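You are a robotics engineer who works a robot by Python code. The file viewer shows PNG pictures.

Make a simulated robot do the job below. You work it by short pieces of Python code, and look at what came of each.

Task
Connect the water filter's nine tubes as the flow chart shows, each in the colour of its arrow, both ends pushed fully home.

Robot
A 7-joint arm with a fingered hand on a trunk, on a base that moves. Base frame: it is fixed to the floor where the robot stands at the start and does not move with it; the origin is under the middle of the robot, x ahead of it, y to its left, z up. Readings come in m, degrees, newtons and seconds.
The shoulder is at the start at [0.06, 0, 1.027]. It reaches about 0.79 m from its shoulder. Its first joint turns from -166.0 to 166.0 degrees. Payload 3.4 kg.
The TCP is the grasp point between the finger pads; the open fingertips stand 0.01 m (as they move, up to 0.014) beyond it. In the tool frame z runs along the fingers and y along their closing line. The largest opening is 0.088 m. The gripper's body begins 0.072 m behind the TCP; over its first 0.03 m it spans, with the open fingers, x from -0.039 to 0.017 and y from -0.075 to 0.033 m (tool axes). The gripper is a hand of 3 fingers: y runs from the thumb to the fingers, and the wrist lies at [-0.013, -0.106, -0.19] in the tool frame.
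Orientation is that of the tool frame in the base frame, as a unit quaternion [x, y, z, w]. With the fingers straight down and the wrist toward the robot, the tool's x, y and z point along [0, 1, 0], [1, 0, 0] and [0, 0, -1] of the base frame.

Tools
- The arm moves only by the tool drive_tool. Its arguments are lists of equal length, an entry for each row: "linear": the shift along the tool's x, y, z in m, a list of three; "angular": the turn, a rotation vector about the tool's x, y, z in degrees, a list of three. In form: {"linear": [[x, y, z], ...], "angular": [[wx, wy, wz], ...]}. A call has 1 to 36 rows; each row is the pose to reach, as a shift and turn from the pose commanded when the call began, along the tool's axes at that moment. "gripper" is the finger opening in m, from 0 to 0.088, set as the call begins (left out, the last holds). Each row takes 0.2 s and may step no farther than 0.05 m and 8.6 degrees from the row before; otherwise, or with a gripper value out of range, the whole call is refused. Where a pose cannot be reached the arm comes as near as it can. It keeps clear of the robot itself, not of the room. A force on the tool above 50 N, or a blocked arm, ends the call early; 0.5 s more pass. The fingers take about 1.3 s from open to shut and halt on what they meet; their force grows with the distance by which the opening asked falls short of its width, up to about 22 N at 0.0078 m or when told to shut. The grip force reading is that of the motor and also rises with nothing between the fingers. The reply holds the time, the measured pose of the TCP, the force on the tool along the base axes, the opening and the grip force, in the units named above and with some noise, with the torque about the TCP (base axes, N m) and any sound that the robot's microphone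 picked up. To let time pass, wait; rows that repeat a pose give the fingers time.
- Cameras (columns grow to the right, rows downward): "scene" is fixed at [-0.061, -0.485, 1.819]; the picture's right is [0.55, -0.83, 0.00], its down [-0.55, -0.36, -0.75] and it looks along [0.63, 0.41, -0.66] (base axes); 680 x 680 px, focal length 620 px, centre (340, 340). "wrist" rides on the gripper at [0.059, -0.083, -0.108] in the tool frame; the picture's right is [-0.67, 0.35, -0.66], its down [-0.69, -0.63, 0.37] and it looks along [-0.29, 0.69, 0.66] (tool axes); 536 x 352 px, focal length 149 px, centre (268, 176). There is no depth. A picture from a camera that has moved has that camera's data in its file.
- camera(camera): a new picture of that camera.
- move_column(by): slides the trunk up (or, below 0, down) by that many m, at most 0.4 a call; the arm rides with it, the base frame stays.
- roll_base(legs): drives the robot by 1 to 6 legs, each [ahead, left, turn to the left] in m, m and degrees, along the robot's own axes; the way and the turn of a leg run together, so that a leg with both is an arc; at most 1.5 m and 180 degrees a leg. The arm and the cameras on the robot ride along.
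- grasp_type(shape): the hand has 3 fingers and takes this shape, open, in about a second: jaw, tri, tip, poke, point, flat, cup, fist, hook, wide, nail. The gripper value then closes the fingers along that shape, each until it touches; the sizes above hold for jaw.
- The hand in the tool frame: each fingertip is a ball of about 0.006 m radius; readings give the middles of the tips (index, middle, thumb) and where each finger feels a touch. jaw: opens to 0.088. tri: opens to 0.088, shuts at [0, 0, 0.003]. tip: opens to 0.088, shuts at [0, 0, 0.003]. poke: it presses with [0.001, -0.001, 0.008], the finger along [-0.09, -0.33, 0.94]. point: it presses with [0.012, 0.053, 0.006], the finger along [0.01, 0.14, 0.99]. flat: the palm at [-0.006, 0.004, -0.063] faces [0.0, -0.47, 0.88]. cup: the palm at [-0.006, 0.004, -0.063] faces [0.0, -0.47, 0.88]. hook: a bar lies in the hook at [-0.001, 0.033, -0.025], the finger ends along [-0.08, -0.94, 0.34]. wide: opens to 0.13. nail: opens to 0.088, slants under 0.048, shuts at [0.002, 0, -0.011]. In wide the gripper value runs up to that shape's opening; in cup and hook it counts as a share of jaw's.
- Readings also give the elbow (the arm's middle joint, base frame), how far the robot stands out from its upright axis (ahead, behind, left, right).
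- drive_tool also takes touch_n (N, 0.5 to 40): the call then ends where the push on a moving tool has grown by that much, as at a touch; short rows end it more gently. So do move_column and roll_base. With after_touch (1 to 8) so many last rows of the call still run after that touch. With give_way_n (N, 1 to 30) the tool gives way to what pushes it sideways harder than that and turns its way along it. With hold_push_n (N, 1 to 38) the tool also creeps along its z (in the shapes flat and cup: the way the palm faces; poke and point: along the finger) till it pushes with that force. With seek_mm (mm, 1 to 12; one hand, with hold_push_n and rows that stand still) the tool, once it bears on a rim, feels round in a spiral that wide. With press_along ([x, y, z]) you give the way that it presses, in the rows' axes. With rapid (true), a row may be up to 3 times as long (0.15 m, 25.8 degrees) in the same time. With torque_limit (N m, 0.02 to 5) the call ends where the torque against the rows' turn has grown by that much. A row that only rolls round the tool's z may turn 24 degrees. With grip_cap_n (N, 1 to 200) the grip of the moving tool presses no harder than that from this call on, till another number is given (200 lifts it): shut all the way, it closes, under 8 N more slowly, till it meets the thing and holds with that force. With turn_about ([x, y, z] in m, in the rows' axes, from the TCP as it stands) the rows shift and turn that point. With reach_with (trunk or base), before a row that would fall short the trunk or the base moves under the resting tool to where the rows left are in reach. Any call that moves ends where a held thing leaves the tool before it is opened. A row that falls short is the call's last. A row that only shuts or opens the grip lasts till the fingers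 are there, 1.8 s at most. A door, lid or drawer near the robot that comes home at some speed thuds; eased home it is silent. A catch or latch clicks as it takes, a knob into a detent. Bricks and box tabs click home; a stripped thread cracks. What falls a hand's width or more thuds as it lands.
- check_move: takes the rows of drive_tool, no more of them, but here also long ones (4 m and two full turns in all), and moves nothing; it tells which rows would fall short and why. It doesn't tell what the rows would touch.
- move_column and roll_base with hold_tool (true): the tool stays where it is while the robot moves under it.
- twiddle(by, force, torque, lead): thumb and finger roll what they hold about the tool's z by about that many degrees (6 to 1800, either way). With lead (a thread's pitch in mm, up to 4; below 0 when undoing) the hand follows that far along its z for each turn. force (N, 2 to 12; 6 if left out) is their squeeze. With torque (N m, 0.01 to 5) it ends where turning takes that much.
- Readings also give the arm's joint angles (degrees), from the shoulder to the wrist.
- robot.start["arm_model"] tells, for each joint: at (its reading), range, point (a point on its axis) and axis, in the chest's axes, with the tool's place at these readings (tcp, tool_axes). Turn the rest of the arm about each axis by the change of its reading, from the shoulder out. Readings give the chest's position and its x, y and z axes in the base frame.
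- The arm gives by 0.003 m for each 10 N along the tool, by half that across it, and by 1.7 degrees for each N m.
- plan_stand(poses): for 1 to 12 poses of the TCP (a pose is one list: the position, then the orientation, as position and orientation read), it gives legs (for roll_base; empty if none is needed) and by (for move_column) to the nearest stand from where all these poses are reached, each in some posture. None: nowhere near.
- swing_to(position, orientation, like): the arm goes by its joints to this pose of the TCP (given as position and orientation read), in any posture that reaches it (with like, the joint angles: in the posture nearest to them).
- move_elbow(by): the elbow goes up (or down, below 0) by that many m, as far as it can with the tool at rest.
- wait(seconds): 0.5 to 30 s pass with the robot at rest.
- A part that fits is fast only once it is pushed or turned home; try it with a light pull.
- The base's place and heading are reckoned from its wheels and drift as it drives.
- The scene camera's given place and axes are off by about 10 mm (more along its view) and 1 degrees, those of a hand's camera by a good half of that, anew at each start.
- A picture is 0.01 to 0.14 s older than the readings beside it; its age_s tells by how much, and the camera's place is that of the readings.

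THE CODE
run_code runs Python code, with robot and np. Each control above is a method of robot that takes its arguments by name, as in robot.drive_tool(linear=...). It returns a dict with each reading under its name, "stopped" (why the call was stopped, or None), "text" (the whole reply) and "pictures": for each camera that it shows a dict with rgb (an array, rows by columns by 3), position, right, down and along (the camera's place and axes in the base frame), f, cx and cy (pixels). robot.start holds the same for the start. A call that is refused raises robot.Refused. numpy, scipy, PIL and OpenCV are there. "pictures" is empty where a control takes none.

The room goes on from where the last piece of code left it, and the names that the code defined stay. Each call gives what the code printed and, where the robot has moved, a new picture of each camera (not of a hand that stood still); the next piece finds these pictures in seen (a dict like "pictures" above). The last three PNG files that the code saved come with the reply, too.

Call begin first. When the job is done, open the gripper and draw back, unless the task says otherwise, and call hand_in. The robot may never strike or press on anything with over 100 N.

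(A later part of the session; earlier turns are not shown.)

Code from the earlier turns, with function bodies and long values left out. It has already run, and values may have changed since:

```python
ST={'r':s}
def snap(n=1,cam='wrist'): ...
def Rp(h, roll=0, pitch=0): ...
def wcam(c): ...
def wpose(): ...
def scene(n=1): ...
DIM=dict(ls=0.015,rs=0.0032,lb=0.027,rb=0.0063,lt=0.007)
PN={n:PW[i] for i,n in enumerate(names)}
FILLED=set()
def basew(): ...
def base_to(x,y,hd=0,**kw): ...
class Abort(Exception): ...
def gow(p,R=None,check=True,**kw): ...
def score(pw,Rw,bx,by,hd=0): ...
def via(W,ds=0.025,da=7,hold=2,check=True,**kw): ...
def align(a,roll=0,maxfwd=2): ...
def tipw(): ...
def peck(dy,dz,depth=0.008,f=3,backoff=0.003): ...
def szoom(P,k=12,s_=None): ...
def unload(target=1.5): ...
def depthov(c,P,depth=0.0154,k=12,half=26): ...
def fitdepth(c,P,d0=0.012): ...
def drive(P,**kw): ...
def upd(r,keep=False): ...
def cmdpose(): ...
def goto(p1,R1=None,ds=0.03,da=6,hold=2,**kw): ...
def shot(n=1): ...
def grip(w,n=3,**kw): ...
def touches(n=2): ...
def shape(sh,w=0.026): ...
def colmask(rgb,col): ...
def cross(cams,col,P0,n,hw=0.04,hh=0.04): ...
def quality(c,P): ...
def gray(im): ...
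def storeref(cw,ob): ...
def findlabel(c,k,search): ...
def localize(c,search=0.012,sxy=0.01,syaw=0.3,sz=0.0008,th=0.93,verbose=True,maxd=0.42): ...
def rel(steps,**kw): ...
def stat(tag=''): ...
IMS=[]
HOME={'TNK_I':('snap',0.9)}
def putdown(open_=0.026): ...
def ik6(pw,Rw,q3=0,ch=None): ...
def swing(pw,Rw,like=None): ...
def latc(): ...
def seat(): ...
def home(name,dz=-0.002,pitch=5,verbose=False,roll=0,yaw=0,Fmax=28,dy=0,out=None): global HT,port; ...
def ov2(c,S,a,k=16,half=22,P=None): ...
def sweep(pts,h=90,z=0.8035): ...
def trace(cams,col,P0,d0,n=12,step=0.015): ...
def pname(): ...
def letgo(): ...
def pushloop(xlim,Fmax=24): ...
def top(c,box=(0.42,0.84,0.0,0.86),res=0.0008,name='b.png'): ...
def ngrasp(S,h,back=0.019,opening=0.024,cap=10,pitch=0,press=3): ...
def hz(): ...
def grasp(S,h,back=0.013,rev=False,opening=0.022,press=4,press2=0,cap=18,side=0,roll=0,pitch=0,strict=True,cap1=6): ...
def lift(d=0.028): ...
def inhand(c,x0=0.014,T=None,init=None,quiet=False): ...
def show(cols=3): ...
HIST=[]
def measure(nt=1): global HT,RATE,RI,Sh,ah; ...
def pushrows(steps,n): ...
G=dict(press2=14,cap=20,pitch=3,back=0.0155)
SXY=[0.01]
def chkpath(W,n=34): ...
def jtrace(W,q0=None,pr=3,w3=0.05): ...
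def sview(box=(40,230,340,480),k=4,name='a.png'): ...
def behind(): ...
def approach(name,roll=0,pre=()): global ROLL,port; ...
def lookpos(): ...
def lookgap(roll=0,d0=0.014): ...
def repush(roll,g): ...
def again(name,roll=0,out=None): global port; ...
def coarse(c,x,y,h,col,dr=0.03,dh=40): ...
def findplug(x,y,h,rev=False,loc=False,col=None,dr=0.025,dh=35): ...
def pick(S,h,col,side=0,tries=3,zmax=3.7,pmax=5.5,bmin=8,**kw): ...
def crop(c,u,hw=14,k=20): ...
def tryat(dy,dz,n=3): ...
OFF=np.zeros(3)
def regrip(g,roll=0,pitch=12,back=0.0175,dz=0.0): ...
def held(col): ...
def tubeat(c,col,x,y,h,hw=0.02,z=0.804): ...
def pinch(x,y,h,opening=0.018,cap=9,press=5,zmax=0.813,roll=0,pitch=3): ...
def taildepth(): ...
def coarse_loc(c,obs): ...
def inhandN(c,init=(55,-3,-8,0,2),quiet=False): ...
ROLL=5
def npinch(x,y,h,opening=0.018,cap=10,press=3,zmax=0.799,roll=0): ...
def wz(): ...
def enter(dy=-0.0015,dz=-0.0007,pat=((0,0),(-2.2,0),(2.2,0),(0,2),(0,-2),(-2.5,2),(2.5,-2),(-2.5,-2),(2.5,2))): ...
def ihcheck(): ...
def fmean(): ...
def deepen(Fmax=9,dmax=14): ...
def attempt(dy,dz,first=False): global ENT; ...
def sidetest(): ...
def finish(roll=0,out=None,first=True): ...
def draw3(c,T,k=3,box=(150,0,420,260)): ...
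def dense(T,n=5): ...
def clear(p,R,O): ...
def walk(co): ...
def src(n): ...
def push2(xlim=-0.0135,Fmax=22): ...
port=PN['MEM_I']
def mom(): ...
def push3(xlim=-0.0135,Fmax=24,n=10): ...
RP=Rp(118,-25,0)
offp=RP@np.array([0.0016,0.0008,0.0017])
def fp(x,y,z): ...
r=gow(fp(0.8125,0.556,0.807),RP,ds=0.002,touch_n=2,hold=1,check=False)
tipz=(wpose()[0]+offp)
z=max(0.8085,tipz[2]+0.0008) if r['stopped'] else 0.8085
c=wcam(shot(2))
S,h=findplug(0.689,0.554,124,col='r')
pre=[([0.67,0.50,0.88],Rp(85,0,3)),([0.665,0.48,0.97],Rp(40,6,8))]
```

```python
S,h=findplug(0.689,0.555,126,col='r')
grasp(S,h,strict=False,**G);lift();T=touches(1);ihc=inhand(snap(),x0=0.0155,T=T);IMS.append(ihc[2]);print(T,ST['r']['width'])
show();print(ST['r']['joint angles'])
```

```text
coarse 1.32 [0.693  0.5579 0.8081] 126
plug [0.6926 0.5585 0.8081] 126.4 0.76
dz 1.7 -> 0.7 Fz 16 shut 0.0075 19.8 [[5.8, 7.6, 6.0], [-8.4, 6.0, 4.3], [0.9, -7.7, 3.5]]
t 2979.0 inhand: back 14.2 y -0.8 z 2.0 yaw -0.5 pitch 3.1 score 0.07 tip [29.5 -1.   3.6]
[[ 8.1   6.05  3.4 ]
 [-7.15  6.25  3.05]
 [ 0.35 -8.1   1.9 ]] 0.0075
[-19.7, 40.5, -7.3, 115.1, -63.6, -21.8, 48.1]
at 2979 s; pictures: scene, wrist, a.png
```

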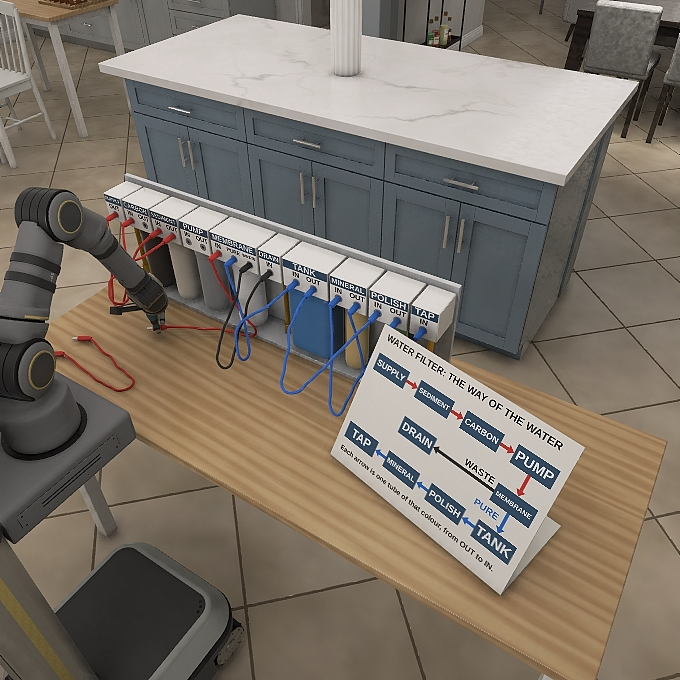

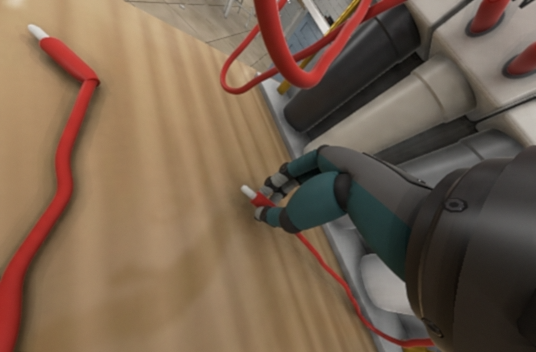

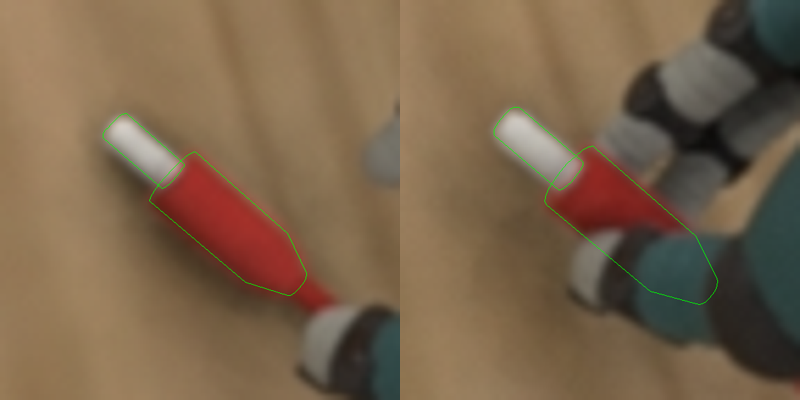

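```python
def approach2(name,roll=0,pre=()):
    global port,ROLL
    port=PN[name];ROLL=roll;HIST.clear();y=port[1]
    via(list(pre)+[([0.725,y,1.028],Rp(0,roll,10),0.03)],da=8);c=snap()
    S_,a_,_=inhand(c,init=ST['ih']);v=ST['ih']
    if v[2]>4.6 or abs(v[4])>12:raise Abort('creeping')
    if localize(c,sxy=SXY[0]) is None:raise Abort('no localization')
    t_=S_+a_*DIM['ls'];HIST.append((ST['r']['time'],0.78*t_[1]-0.62*t_[2]))
    via([([0.768,y,1.025],Rp(0,roll))]);measure()
def finish2(roll):
    n=pname();FILLED.add(n)
    OFF[:]=[0,np.clip(ENT[1],-0.005,0.005)*0.4,0.0005]
    letgo();regrip(0.005,roll,back=0.0205);heard=push3(xlim=-0.0135,Fmax=21);letgo();g=lookgap(roll)
    for k in range(2):
        if (not heard or g>0.0016) and g<0.009:
            OFF[:]=[0,0,0.0005];via([(port+[-0.028,0,0.022],Rp(0,roll,12),0.01)]);regrip(max(0,g-0.0005),roll,back=0.0215);heard=push3(xlim=-0.0135,Fmax=18 if heard else 22) or heard;letgo();g=lookgap(roll)
            if heard:break
    HOME[n]=(heard,round(float(g)*1000,1));print(n,HOME[n]);gow([0.72,port[1],1.09],Rp(0,roll,15))
try:
    approach2('PUM_O',10,pre=pre)
    ok=attempt(-0.001,-0.0003,True);print(ok)
except Abort as e:print('abort',e)
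show();sview((60,200,300,460),4,'b.png');print(ST['r']['joint angles'])
```

```text
t 2983.5 inhand: back 14.3 y -0.5 z 1.9 yaw -0.2 pitch 2.6 score 0.05 tip [29.6 -0.6  3.3]
loc ports [5, 6] labels [5, 6, 7] d [ 0.5  0.8 -0.6  0.1] rms 0.21 yaw 6.22
t 2984.8 inhand: back 14.1 y -0.5 z 2.0 yaw -0.3 pitch 3.5 score 0.06 tip [29.4 -0.7  3.8]
pre d [-6.1 -2.4 -1.4] F [-0.7, 0.5, -0.4] w 0.0073  
t 2988.8 try d [ 6.8 -0.   0.6] F [-0.8, 2.0, -0.3] w 0.0074 stop 
  push d [ 8.4 -1.5 -0.9] F [-2.2, -0.2, -1.2] w 0.0068  
  push d [10.5 -1.1 -0.1] F [-4.8, 0.9, -1.6] w 0.007  
  push d [12.8 -1.1 -1.3] F [-7.3, -1.2, -0.9] w 0.007  
side [-3.8 -2.5  0.2] [-3.2  2.2  0.1]
abort not in
[-45.5, 61.9, -64.9, 56.0, 26.1, 83.6, 90.8]
at 2995 s; pictures: scene, wrist, a.png, b.png
```

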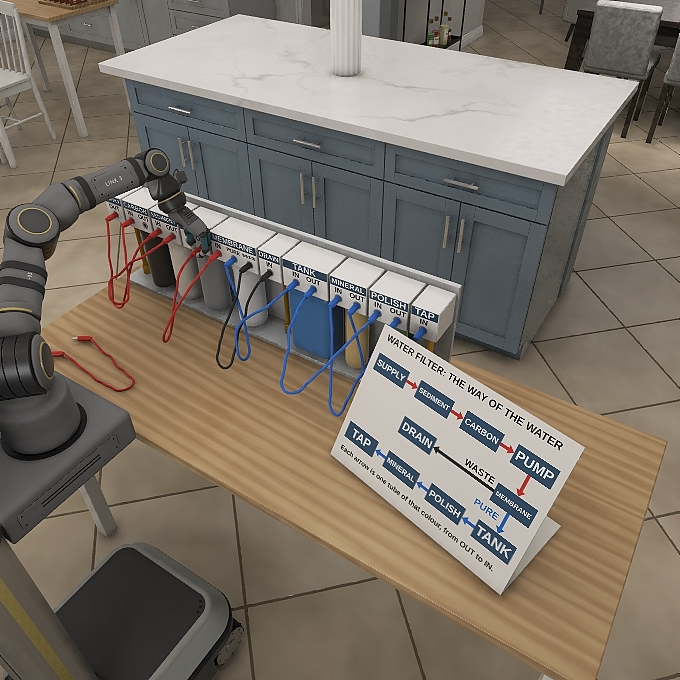

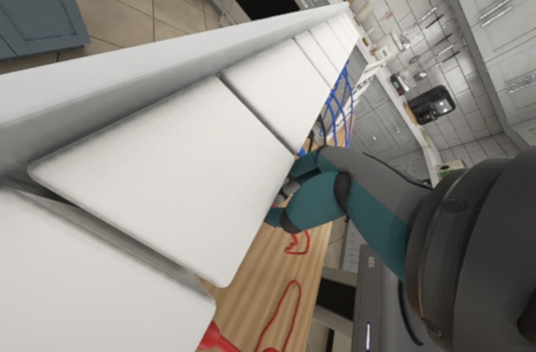

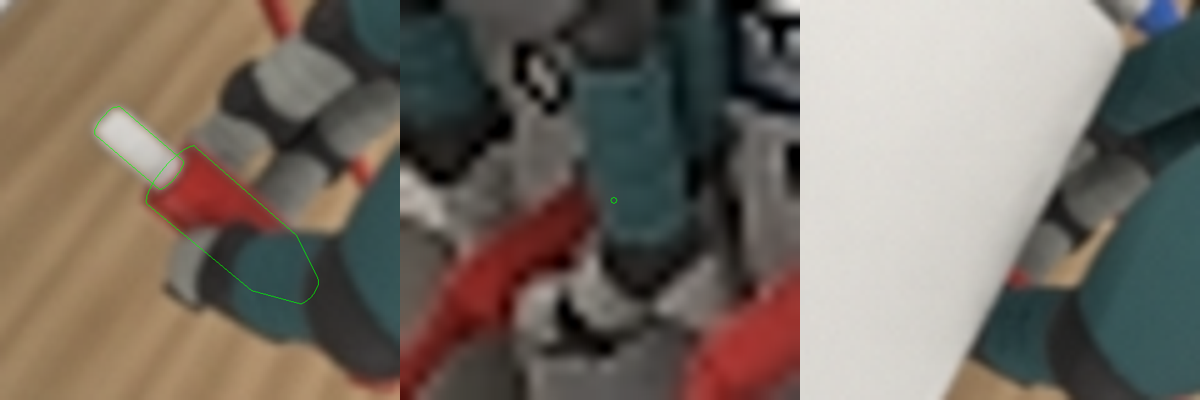

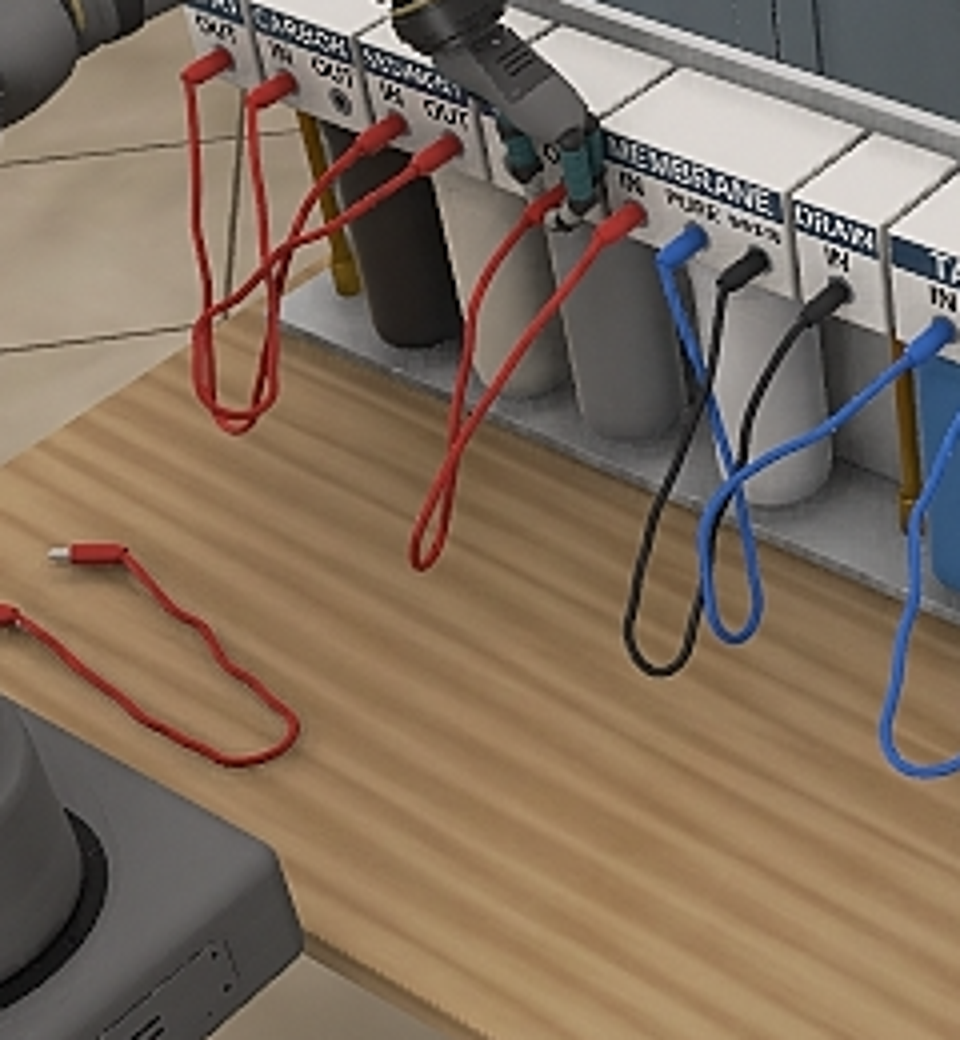

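```python
try:finish2(10)
except Abort as e:print('abort',e)
show();sview((60,200,300,460),4,'b.png');print(ST['r']['joint angles'])
```

```text
regrip 0.0078 [-0.7, -1.3, 0.3] [[8.2, 8.5, 2.8], [-8.2, 6.5, 1.7], [0.4, -7.1, 1.5]]
[-22.9   0.2   0.5] [-5.  -1.9 -0. ] [-0.01  0.02 -0.05] [-0.    0.02  0.  ] az -0.0 0.0079 
[-21.6  -1.6   1.8] [-9.  -2.9  0.1] [ 0.   -0.01 -0.04] [ 0.01 -0.02  0.02] az -0.7 0.0078 
[-18.7  -1.7   0.4] [-12.5  -3.1  -0.2] [-0.02  0.06 -0.12] [-0.02  0.05 -0.07] az -0.5 0.0066 snap
[-18.2  -1.4   1. ] [-10.2  -3.3  -0.3] [-0.04  0.02 -0.1 ] [-0.03  0.   -0.04] az -1.6 0.0075 
[-18.2  -1.   -0.5] [-14.6  -4.4  -0.1] [ 0.06  0.08 -0.13] [ 0.05  0.08 -0.04] az -1.4 0.0065 
[-14.9  -1.4   0.7] [-14.5  -3.9  -0.2] [ 0.02 -0.03 -0.09] [ 0.02 -0.04 -0.03] az -1.8 0.0071 
[-12.7   0.1   1. ] [-11.   -4.    0.1] [-0.02 -0.06  0.03] [-0.02 -0.07  0.1 ] az -1.2 0.0082 
gap mm 0.9  (dy -0.2 dz -0.0)
PUM_O ('snap', 0.9)
[-81.2, 43.0, -83.4, 94.3, 15.6, 66.5, 94.0]
at 3015 s; pictures: scene, wrist, a.png, b.png
```

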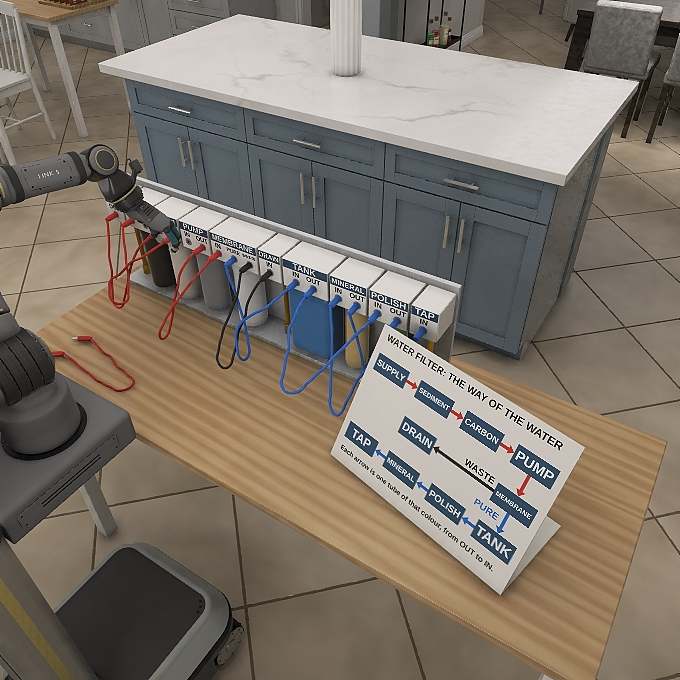

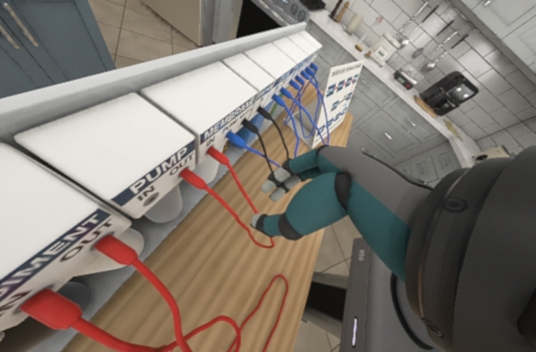

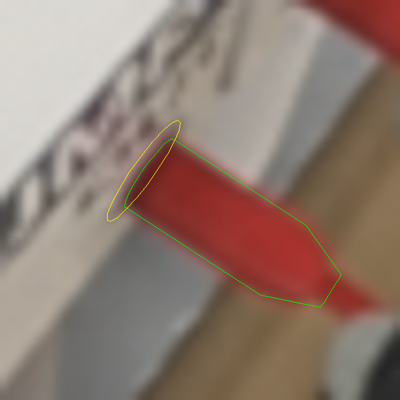

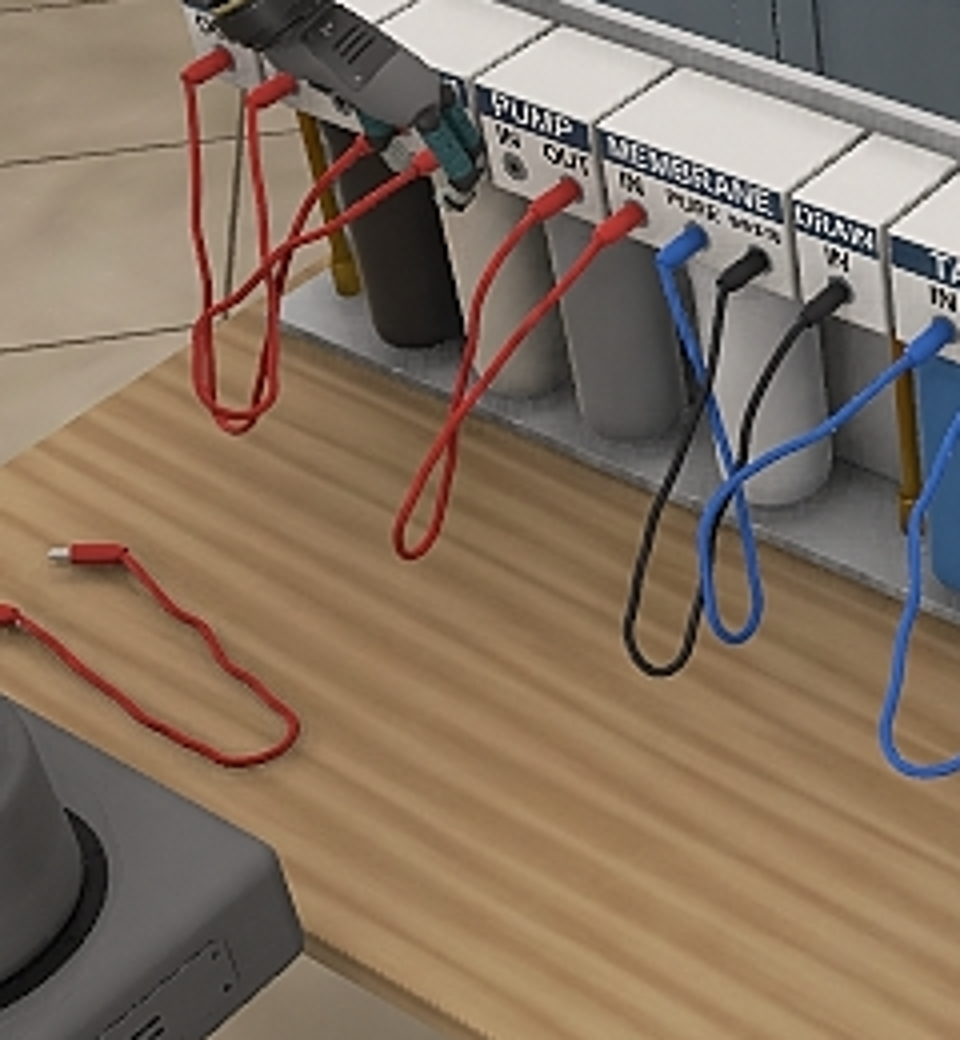

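```python
P=np.array([0.66,0.47,1.09]);R=Rp(25,12,10)
via([([0.69,0.47,1.10],Rp(10,10,15))])
swing(P,R,ik6(P,R,0));print(ST['r']['joint angles'])
base_to(0.255,0.485);print(wpose()[0])
via([([0.68,0.53,1.05],Rp(30,12,10))]);c=shot(2);localize(c,search=0.018,sxy=0.02,syaw=0.6);c1=wcam(c)
print(basew(),ST['r']['joint angles'])
W=[([0.64,0.60,1.06],Rp(70,15,5)),([0.60,0.66,1.0],Rp(110,12,0)),([0.595,0.68,0.86],Rp(120,0,0)),([0.584,0.695,0.805],Rp(120,0,3))]
print(chkpath(W)[:300]);jtrace(W,ST['r']['joint angles'],5)
top(c1,(0.44,0.84,0.35,0.86),0.0006)
```

```text
[-35.8, -1.5, -14.1, 112.7, -28.8, 60.6, 101.6]
base [ 0.255  0.48  -0.422] None
[0.6957 0.5661 1.0902]
loc ports [5] labels [3, 4, 5, 6, 7] d [-0.4 -0.4 -0.5  0.1] rms 0.18 yaw 6.32
(np.float64(0.2552218367105269), np.float64(0.48165500549174023), np.float64(-0.5159793743739884)) [-32.9, -5.4, -16.7, 124.7, -31.8, 49.2, 97.0]
every row is in reach
fingertips at the last pose, as now bent (base frame): [[0.527, 0.738, 0.804], [0.536, 0.726, 0.803], [0.502, 0.71, 0.804]]
0 [0.676 0.539 1.051] 34 [-34.  -6. -16. 125. -31.  49.  93.] 0.0
5 [0.653 0.577 1.056] 57 [-38. -10. -16. 127. -25.  46.  71.] 0.0
10 [0.631 0.613 1.047] 79 [-43. -11. -17. 129. -20.  42.  51.] 0.0
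15 [0.609 0.647 1.013] 101 [-49.  -9. -17. 134. -18.  32.  34.] 0.0
20 [0.598 0.668 0.948] 114 [-50.   0. -16. 142. -28.  10.  36.] 0.0001
25 [0.595 0.68  0.86 ] 120 [-95.  39. -57. 145. -34. -31.  61.] 0.0
28 [0.584 0.695 0.805] 120 [-91.  53. -46. 141. -23. -41.  62.] 0.0
at 3023 s; pictures: scene, wrist, b.png
```

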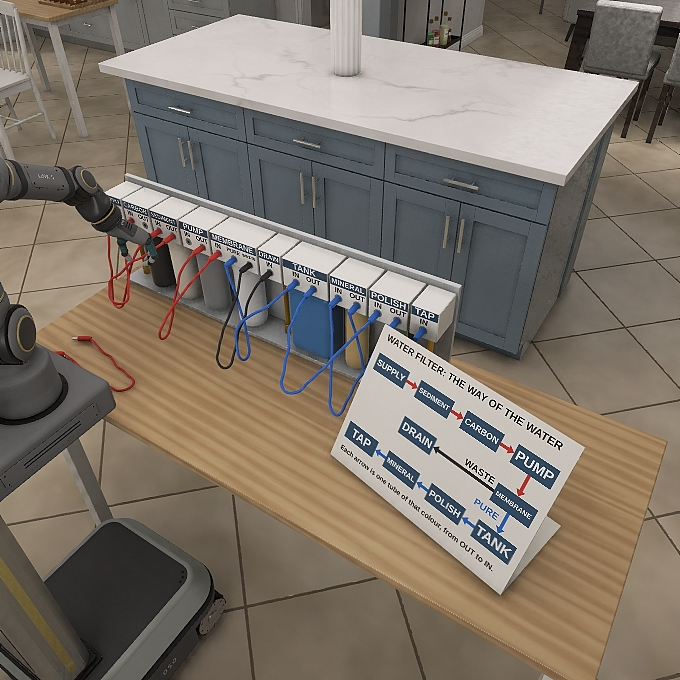

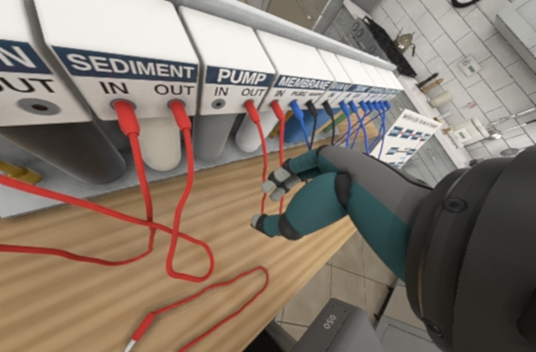

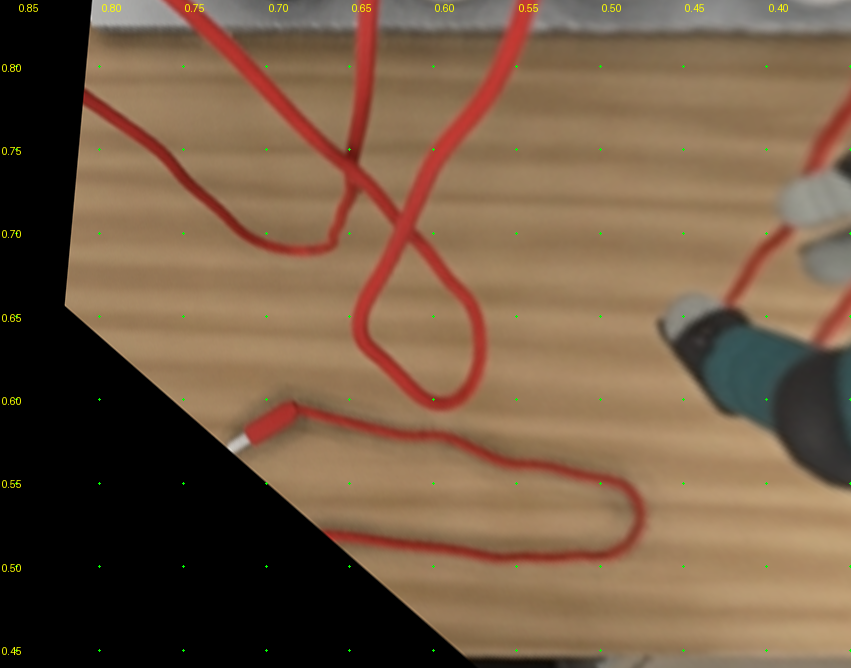

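```python
base_to(0.212,0.485)
via([([0.67,0.53,1.05],Rp(30,12,10))]);c=shot(2);localize(c);print(basew())
W=[([0.62,0.60,1.06],Rp(70,15,5)),([0.585,0.66,1.0],Rp(110,12,0)),([0.588,0.685,0.86],Rp(120,0,0))]
W2=[([0.584,0.695,0.835],Rp(120,0,3)),([0.575,0.62,0.90],Rp(85,8,5)),([0.585,0.53,0.98],Rp(45,15,8)),([0.65,0.52,1.025],Rp(15,12,10)),([0.725,0.5195,1.028],Rp(0,10,10)),([0.81,0.5195,1.022],Rp(0,10,5))]
print(chkpath(W)[:300]);jtrace(W+W2,ST['r']['joint angles'],6)
```

```text
base [ 0.215  0.486 -0.416] None
loc ports [5] labels [3, 4, 5, 6, 7] d [ 0.4 -0.2  0.1  0. ] rms 0.15 yaw 6.34
(np.float64(0.21480038057342032), np.float64(0.4860778805929295), np.float64(-0.4352770478930159))
every row is in reach
fingertips at the last pose, as now bent (base frame): [[0.533, 0.729, 0.86], [0.542, 0.717, 0.86], [0.508, 0.701, 0.861]]
0 [0.664 0.539 1.049] 34 [-32.   0. -17. 119. -28.  47.  89.] 0.0
6 [0.631 0.585 1.057] 61 [-35.  -5. -16. 122. -21.  45.  61.] 0.0
12 [0.604 0.627 1.033] 88 [-40.  -5. -15. 127. -16.  37.  38.] 0.0
18 [0.585 0.663 0.982] 111 [-44.  -0. -14. 133. -10.  21.  16.] 0.0
24 [0.588 0.682 0.878] 119 [-43.  20. -12. 139.  -9. -14.  13.] 0.0
30 [0.581 0.667 0.859] 107 [-44.  23. -13. 141.  -0. -17.  17.] 0.0
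36 [0.576 0.609 0.91 ] 80 [-91.  16. -66. 145.  32.   3.   9.] 0.0001
42 [0.584 0.541 0.97 ] 50 [-114.   30. -105.  142.   35.   28.   25.] 0.0
48 [0.631 0.523 1.012] 24 [-98.  45. -99. 128.  35.  46.  49.] 0.0
54 [0.725 0.52  1.028] 0 [-72.  59. -87.  97.  36.  65.  75.] 0.0
59 [0.81  0.52  1.022] 0 [-45.  67. -77.  61.  38.  80.  80.] 0.0
at 3025 s; pictures: scene, wrist
```

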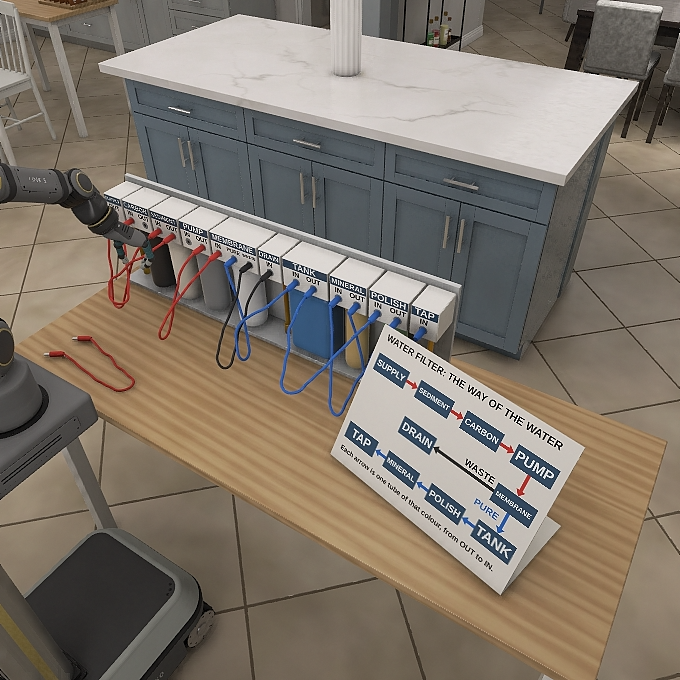

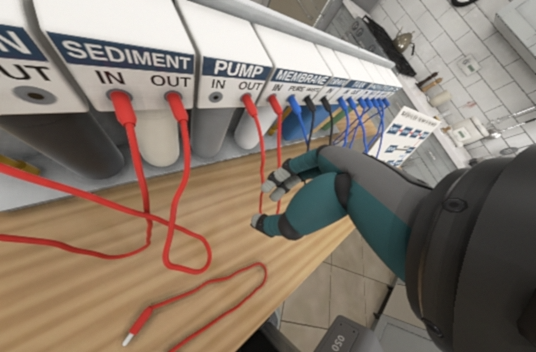

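```python
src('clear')
cw=wcam(c);s=scene(2)
Tl=trace([cw,s],'r',PN['SED_O']+[-0.036,0,0],[-1,0.2,-0.4],n=26,step=0.015);print(Tl.round(3)[::2])
Wc=[([0.584,0.695,0.835],Rp(120,0,3)),([0.572,0.65,0.92],Rp(108,14,4)),([0.58,0.57,1.0],Rp(75,25,6)),([0.65,0.53,1.03],Rp(30,16,10)),([0.725,0.5195,1.028],Rp(0,10,10)),([0.81,0.5195,1.022],Rp(0,10,5))]
jtrace(W+Wc,ST['r']['joint angles'],6)
```

```text
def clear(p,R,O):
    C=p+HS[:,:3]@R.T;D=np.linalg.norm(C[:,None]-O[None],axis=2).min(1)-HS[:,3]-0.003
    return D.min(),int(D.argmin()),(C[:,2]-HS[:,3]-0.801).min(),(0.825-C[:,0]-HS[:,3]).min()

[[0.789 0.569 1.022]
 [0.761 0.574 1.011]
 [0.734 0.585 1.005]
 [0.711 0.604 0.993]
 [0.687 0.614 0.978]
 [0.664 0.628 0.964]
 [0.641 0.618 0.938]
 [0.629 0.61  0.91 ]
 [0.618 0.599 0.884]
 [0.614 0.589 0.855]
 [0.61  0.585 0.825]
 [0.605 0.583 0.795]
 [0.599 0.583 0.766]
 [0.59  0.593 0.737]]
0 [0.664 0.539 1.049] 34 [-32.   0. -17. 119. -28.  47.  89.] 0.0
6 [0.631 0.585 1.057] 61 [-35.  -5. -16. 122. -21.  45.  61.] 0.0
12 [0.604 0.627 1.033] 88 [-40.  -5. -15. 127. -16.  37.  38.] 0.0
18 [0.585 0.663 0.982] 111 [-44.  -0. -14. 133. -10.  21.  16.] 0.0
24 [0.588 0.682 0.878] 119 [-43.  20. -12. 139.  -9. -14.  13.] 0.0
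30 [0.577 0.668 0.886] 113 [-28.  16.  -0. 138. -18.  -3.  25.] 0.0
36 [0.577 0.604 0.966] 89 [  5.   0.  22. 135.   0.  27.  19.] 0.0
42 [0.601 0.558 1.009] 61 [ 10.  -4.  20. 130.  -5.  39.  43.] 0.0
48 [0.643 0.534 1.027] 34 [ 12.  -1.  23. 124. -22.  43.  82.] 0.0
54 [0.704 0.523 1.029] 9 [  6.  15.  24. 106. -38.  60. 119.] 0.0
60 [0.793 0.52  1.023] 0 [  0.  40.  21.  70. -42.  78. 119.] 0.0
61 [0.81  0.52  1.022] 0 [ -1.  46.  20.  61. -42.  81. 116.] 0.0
at 3025 s; pictures: none, as the robot has not moved
```

```python
via(W)
S,h=findplug(0.578,0.712,120,col='r')
grasp(S,h,strict=False,**G);lift();T=touches(1);ihc=inhand(snap(),x0=0.0155,T=T);IMS.append(ihc[2]);print(T,ST['r']['width'])
show();print(ST['r']['joint angles'])
```

```text
coarse 1.35 [0.58   0.7085 0.8081] 120
plug [0.5789 0.7095 0.8081] 121.6 0.91
dz 2.4 -> 0.6 Fz 12 shut 0.0114 20.5 [[6.5, 6.1, 2.8], [-10.2, 5.9, 3.8], [-0.5, -8.5, 3.5]]
t 3039.8 inhand: back 14.9 y -0.8 z 1.8 yaw -0.9 pitch 1.8 score 0.11 tip [30.3 -1.3  2.7]
[[ 7.6   5.75  2.95]
 [-9.75  6.45  2.45]
 [-0.2  -7.95  1.8 ]] 0.0099
[-32.5, 31.4, -2.1, 135.4, -9.6, -24.1, 10.7]
at 3040 s; pictures: scene, wrist, a.png
```

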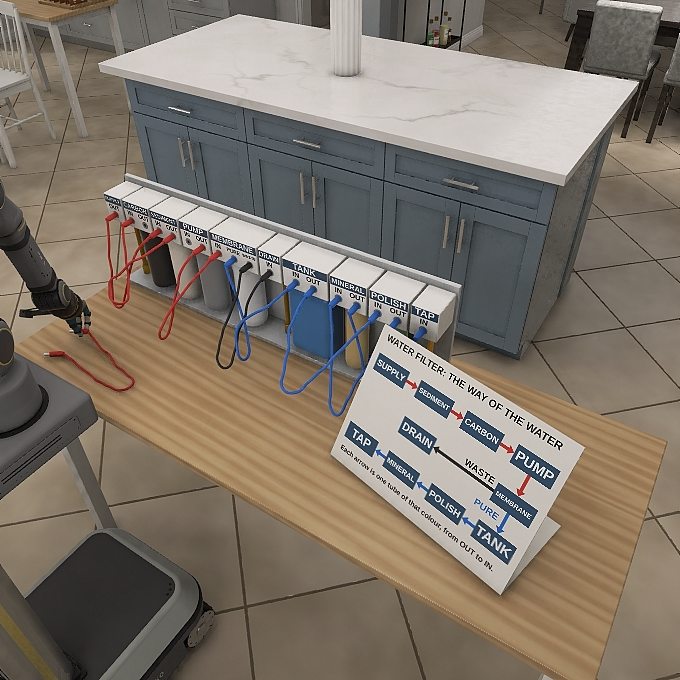

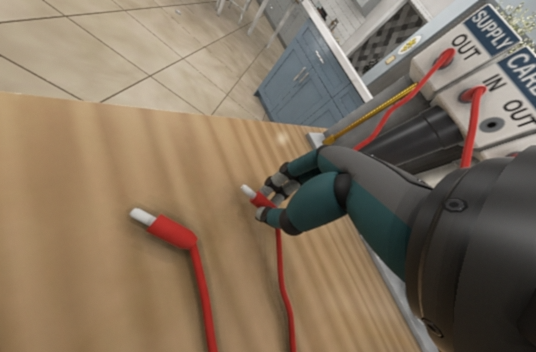

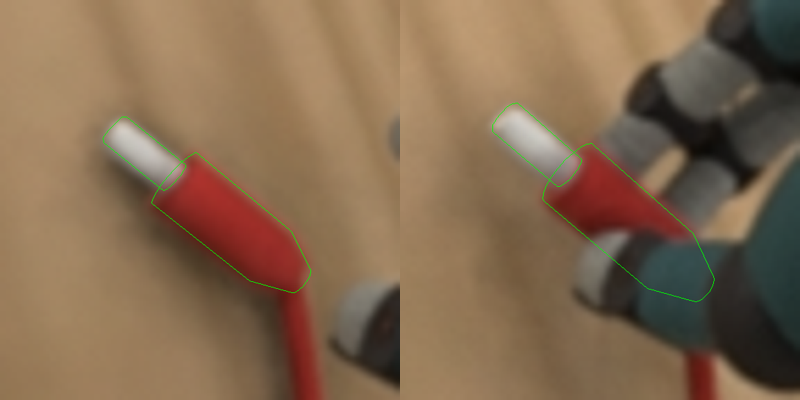

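```python
pre=Wc[1:4]
print(chkpath(Wc[1:])[:200])
try:
    approach2('PUM_I',10,pre=pre)
except Abort as e:print('abort',e)
show();sview((20,190,280,450),4,'b.png');print(ST['r']['joint angles'])
```

```text
every row is in reach
fingertips at the last pose, as now bent (base frame): [[0.772, 0.564, 1.017], [0.755, 0.561, 1.016], [0.761, 0.583, 1.021]]
t 3044.3 inhand: back 15.1 y -1.0 z 2.3 yaw 0.6 pitch 2.3 score 0.04 tip [30.5 -0.7  3.5]
loc ports [5] labels [4, 5, 6, 7] d [-0.5  0.3  0.4 -0. ] rms 0.17 yaw 6.3
t 3046.1 inhand: back 15.2 y -0.8 z 2.1 yaw -0.4 pitch 2.1 score 0.05 tip [30.6 -1.1  3.2]
[-1.7, 38.2, 16.2, 71.9, -36.3, 80.8, 114.0]
at 3047 s; pictures: scene, wrist, a.png, b.png
```

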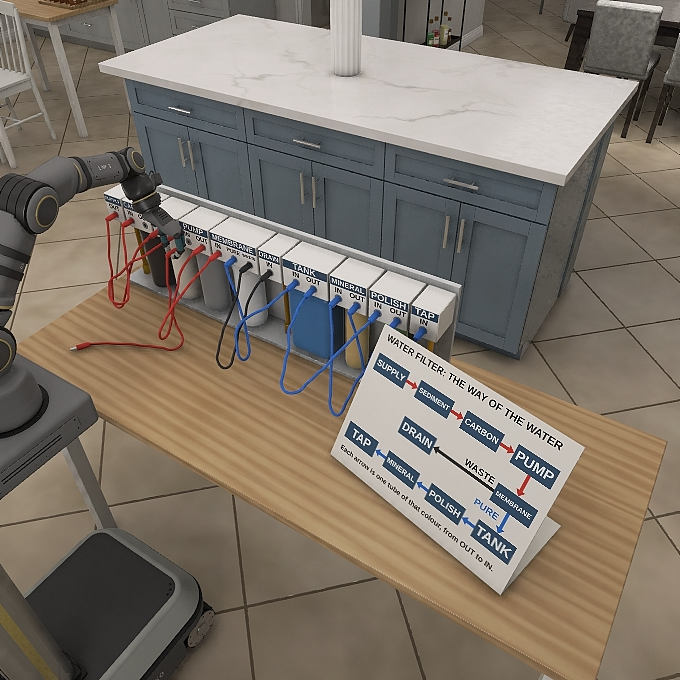

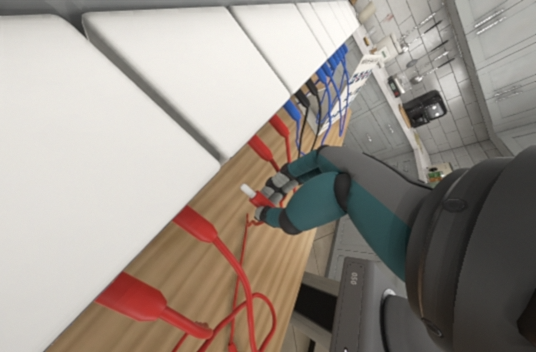

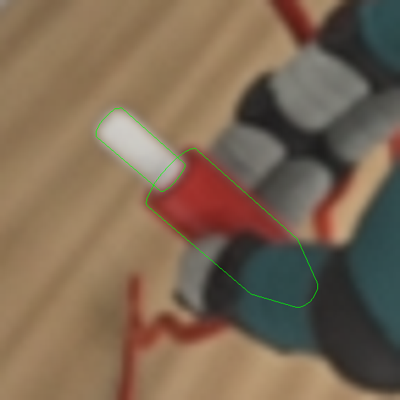

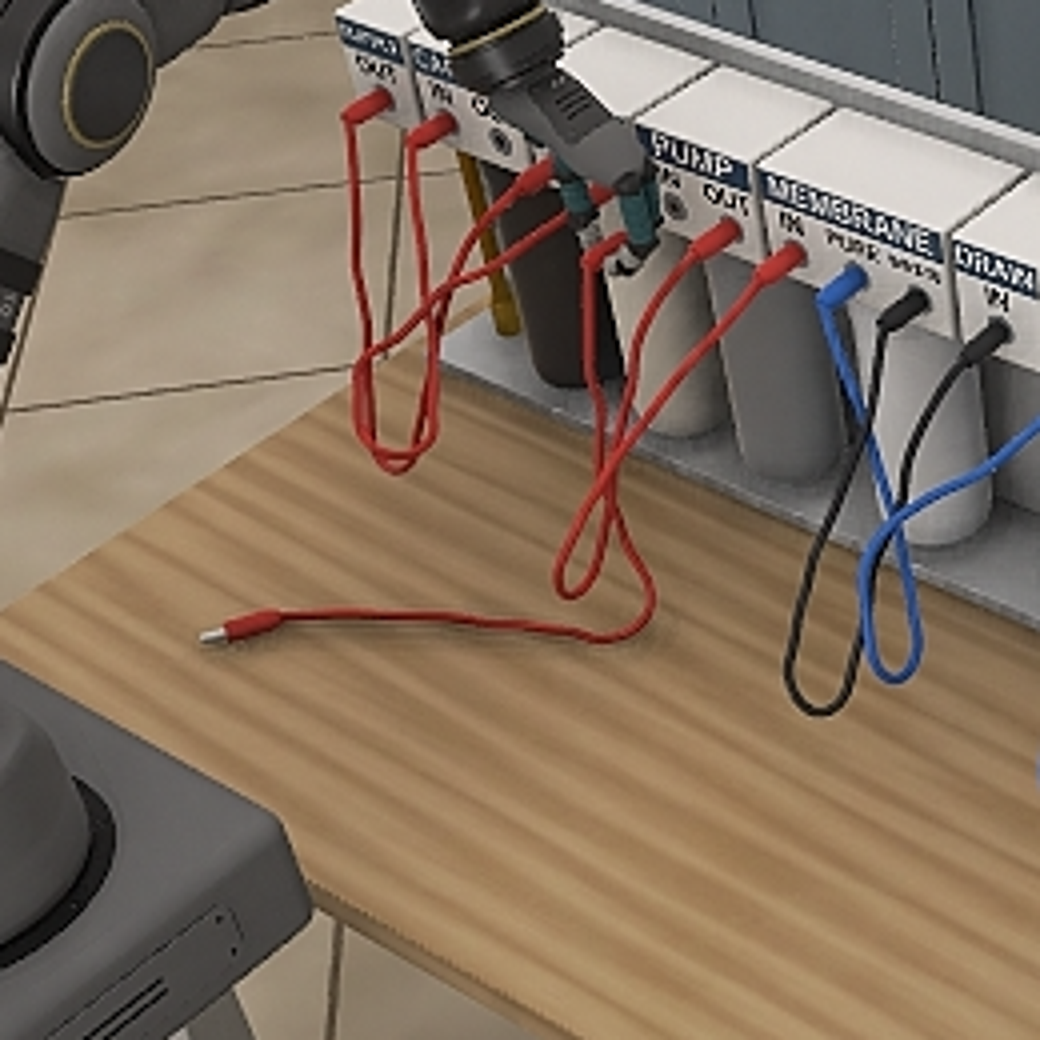

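```python
try:
    ok=attempt(-0.001,-0.0003,True);print(ok)
except Abort as e:print('abort',e)
show();print(ST['r']['joint angles'])
```

```text
pre d [-6.4 -1.2  0.9] F [0.0, -0.3, -0.3] w 0.0087  
t 3054.2 try d [ 1.  -0.9  0.8] F [-3.4, -0.5, 0.2] w 0.0081 stop 
abort not in
[-3.2, 43.9, 15.0, 62.2, -37.0, 82.8, 113.3]
at 3055 s; pictures: scene, wrist, a.png
```

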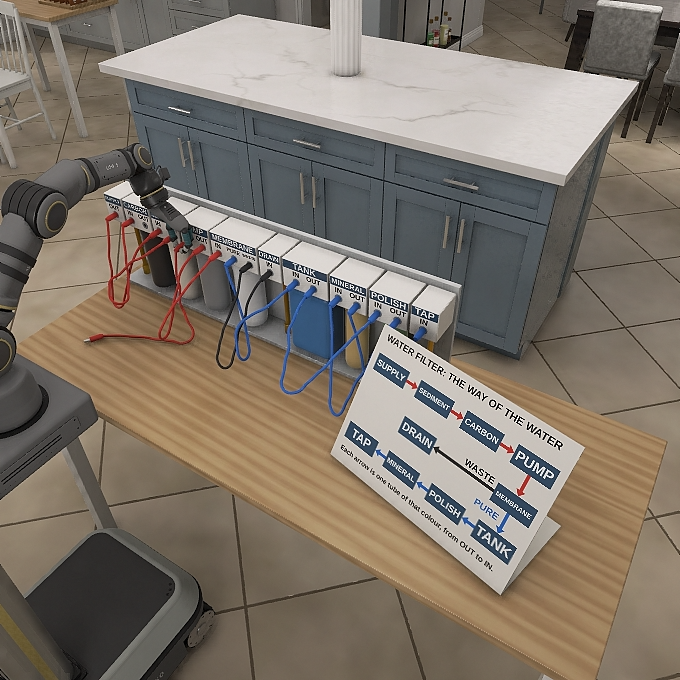

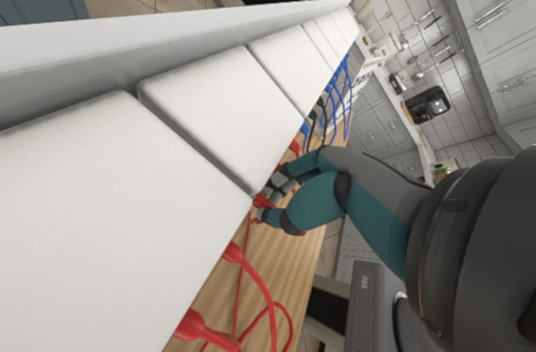

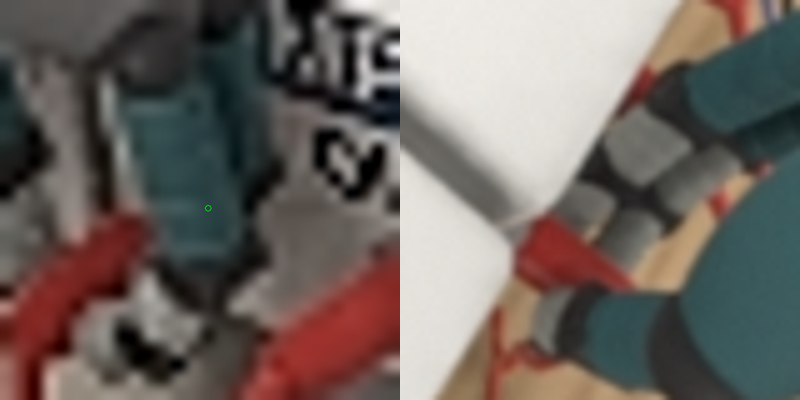

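```python
try:
    ok=attempt(-0.002,-0.0018,False);print(ok)
except Abort as e:print('abort',e)
show();print(ST['r']['joint angles'])
```

```text
pre d [-4.5 -1.5 -1.3] F [0.2, 0.0, -0.2] w 0.0092  
t 3061.3 try d [-0.3 -2.2 -3.3] F [1.0, -0.1, -0.4] w 0.0087 stop 
abort not in
[-3.3, 43.7, 14.6, 62.9, -37.0, 82.3, 113.1]
at 3062 s; pictures: scene, wrist, a.png
```

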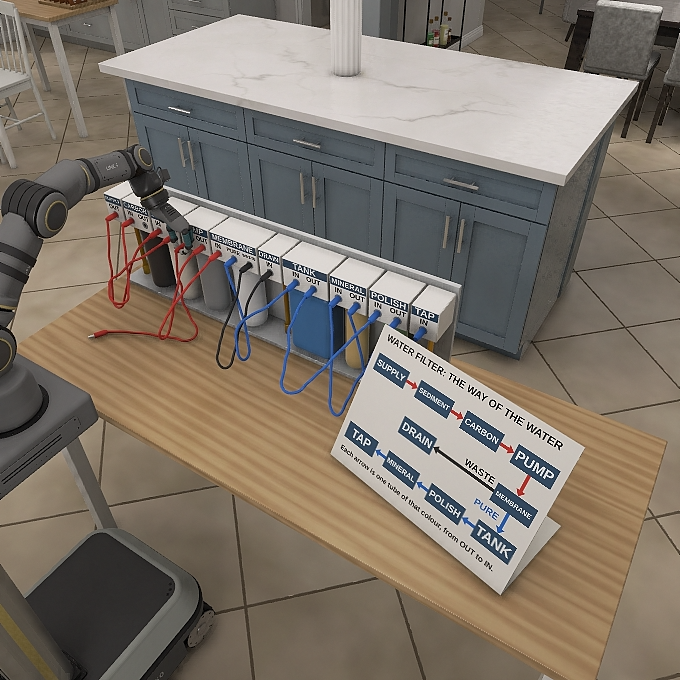

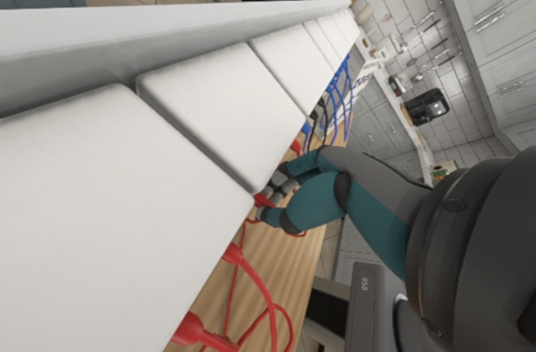

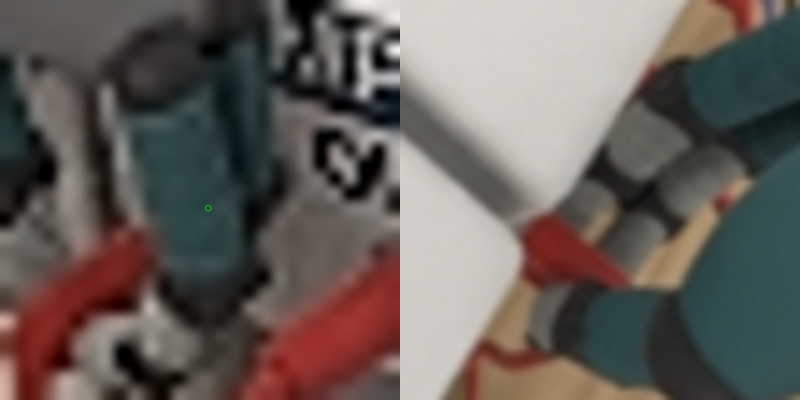

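```python
try:
    approach2('PUM_I',10,pre=[([0.775,port[1],1.025],Rp(0,10,0))])
    ok=attempt(-0.001,-0.0012,True);print(ok)
except Abort as e:print('abort',e)
show();print(ST['r']['joint angles'])
```

```text
t 3065.7 inhand: back 15.4 y -1.0 z 1.8 yaw -0.1 pitch 1.7 score 0.04 tip [30.8 -1.1  2.7]
loc ports [5] labels [4, 5, 6, 7] d [ 0.3 -0.2 -0.1  0. ] rms 0.21 yaw 6.31
t 3066.9 inhand: back 15.0 y -0.8 z 2.0 yaw 1.2 pitch 3.4 score 0.05 tip [30.3 -0.2  3.8]
pre d [-6.7 -1.  -0.4] F [0.2, 0.3, -0.5] w 0.0092  
t 3070.8 try d [ 4.  -1.5 -1.9] F [0.3, -0.2, -0.3] w 0.0092 stop 
  push d [ 6.3 -2.1 -0.1] F [-3.3, 0.1, 0.5] w 0.0083  
  push d [ 7.9 -1.5  0.1] F [-5.0, 0.2, 0.8] w 0.009  
  push d [10.8 -2.  -2.3] F [-9.4, 0.1, 0.0] w 0.009  
  push d [11.5 -1.3 -1.5] F [-14.8, -0.9, 1.1] w 0.009  
side [-4.  -1.8  0.5] [-3.3  3.   1.6]
abort not in
[-4.2, 44.1, 12.6, 61.8, -36.2, 80.1, 111.5]
at 3078 s; pictures: scene, wrist, a.png
```

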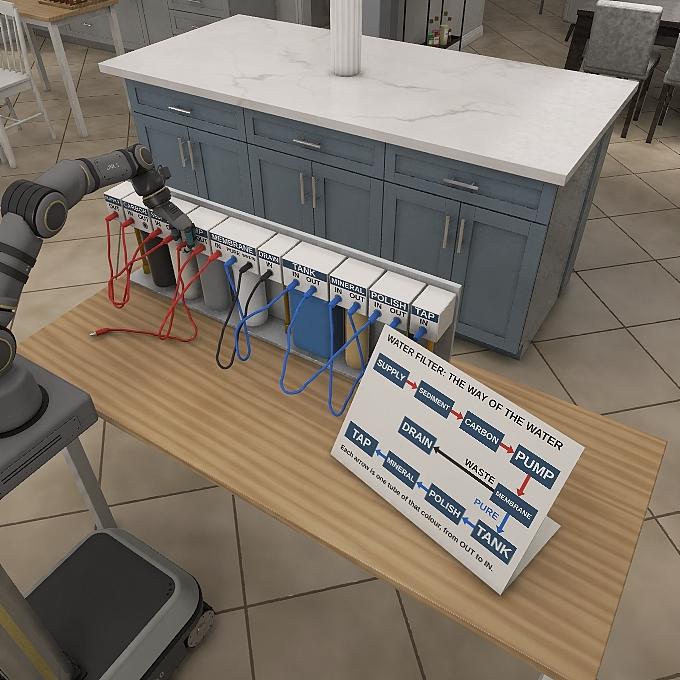

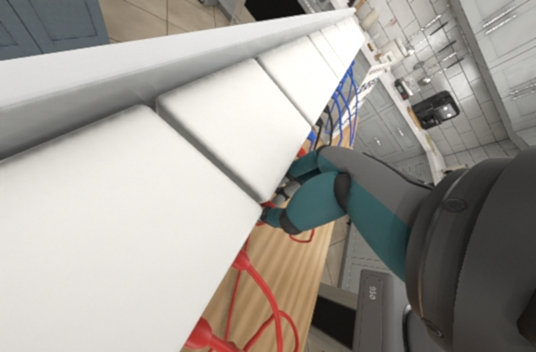

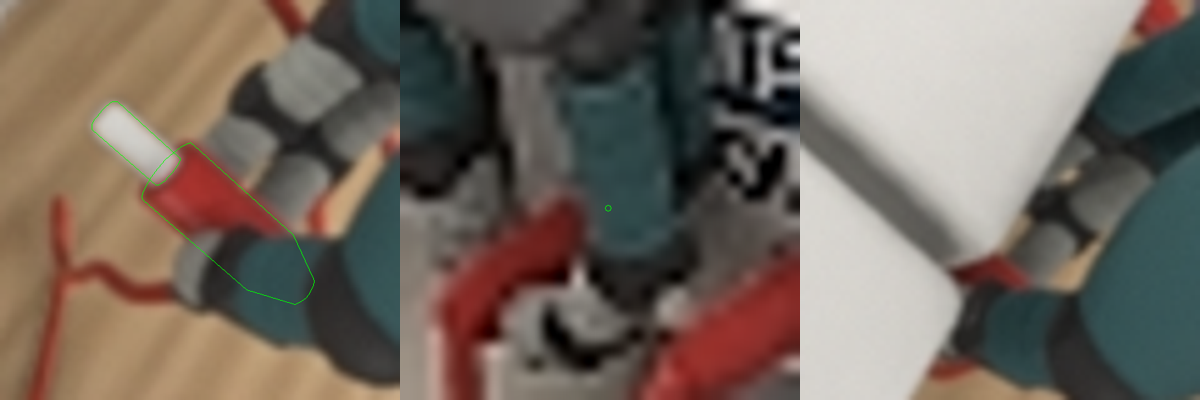

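```python
try:finish2(10)
except Abort as e:print('abort',e)
show();sview((20,190,280,450),4,'b.png');print(ST['r']['joint angles'])
```

```text
regrip 0.0086 [0.4, 0.4, -0.1] [[7.8, 7.2, 2.7], [-7.0, 7.5, 2.0], [-0.4, -6.7, 2.1]]
[-25.9  -1.7   0.8] [-5.  -0.6  0.2] [ 0.03  0.01 -0.08] [ 0.04  0.01 -0.07] az -0.0 0.0083 
[-23.   -2.5   0.6] [-8.6 -2.  -0.1] [-0.01 -0.01 -0.06] [-0.   -0.02 -0.03] az -1.1 0.0085 
[-22.   -1.8   0.5] [-12.1  -3.9  -0.4] [-0.04  0.02 -0.12] [-0.03  0.   -0.04] az -0.8 0.008 
[-19.1  -1.5   1.6] [-10.   -3.4   0.3] [ 0.03 -0.02 -0.11] [ 0.04 -0.03 -0.04] az -1.6 0.008 snap
[-18.3  -2.1   0.1] [-11.4  -3.   -0.1] [ 0.02  0.03 -0.09] [ 0.02  0.03 -0.04] az -1.5 0.008 
[-17.2  -1.7   0.9] [-13.8  -2.8   0.7] [ 0.02  0.   -0.05] [ 0.03  0.   -0.01] az -1.2 0.0079 
[-15.4  -0.5   1.3] [-17.6  -2.8  -0. ] [ 0.02  0.05 -0.13] [ 0.03  0.03 -0.08] az -0.7 0.0079 
gap mm 1.2  (dy -0.5 dz 0.0)
PUM_I ('snap', 1.2)
[-6.0, 12.6, 10.9, 97.9, -35.4, 67.8, 123.2]
at 3095 s; pictures: scene, wrist, a.png, b.png
```

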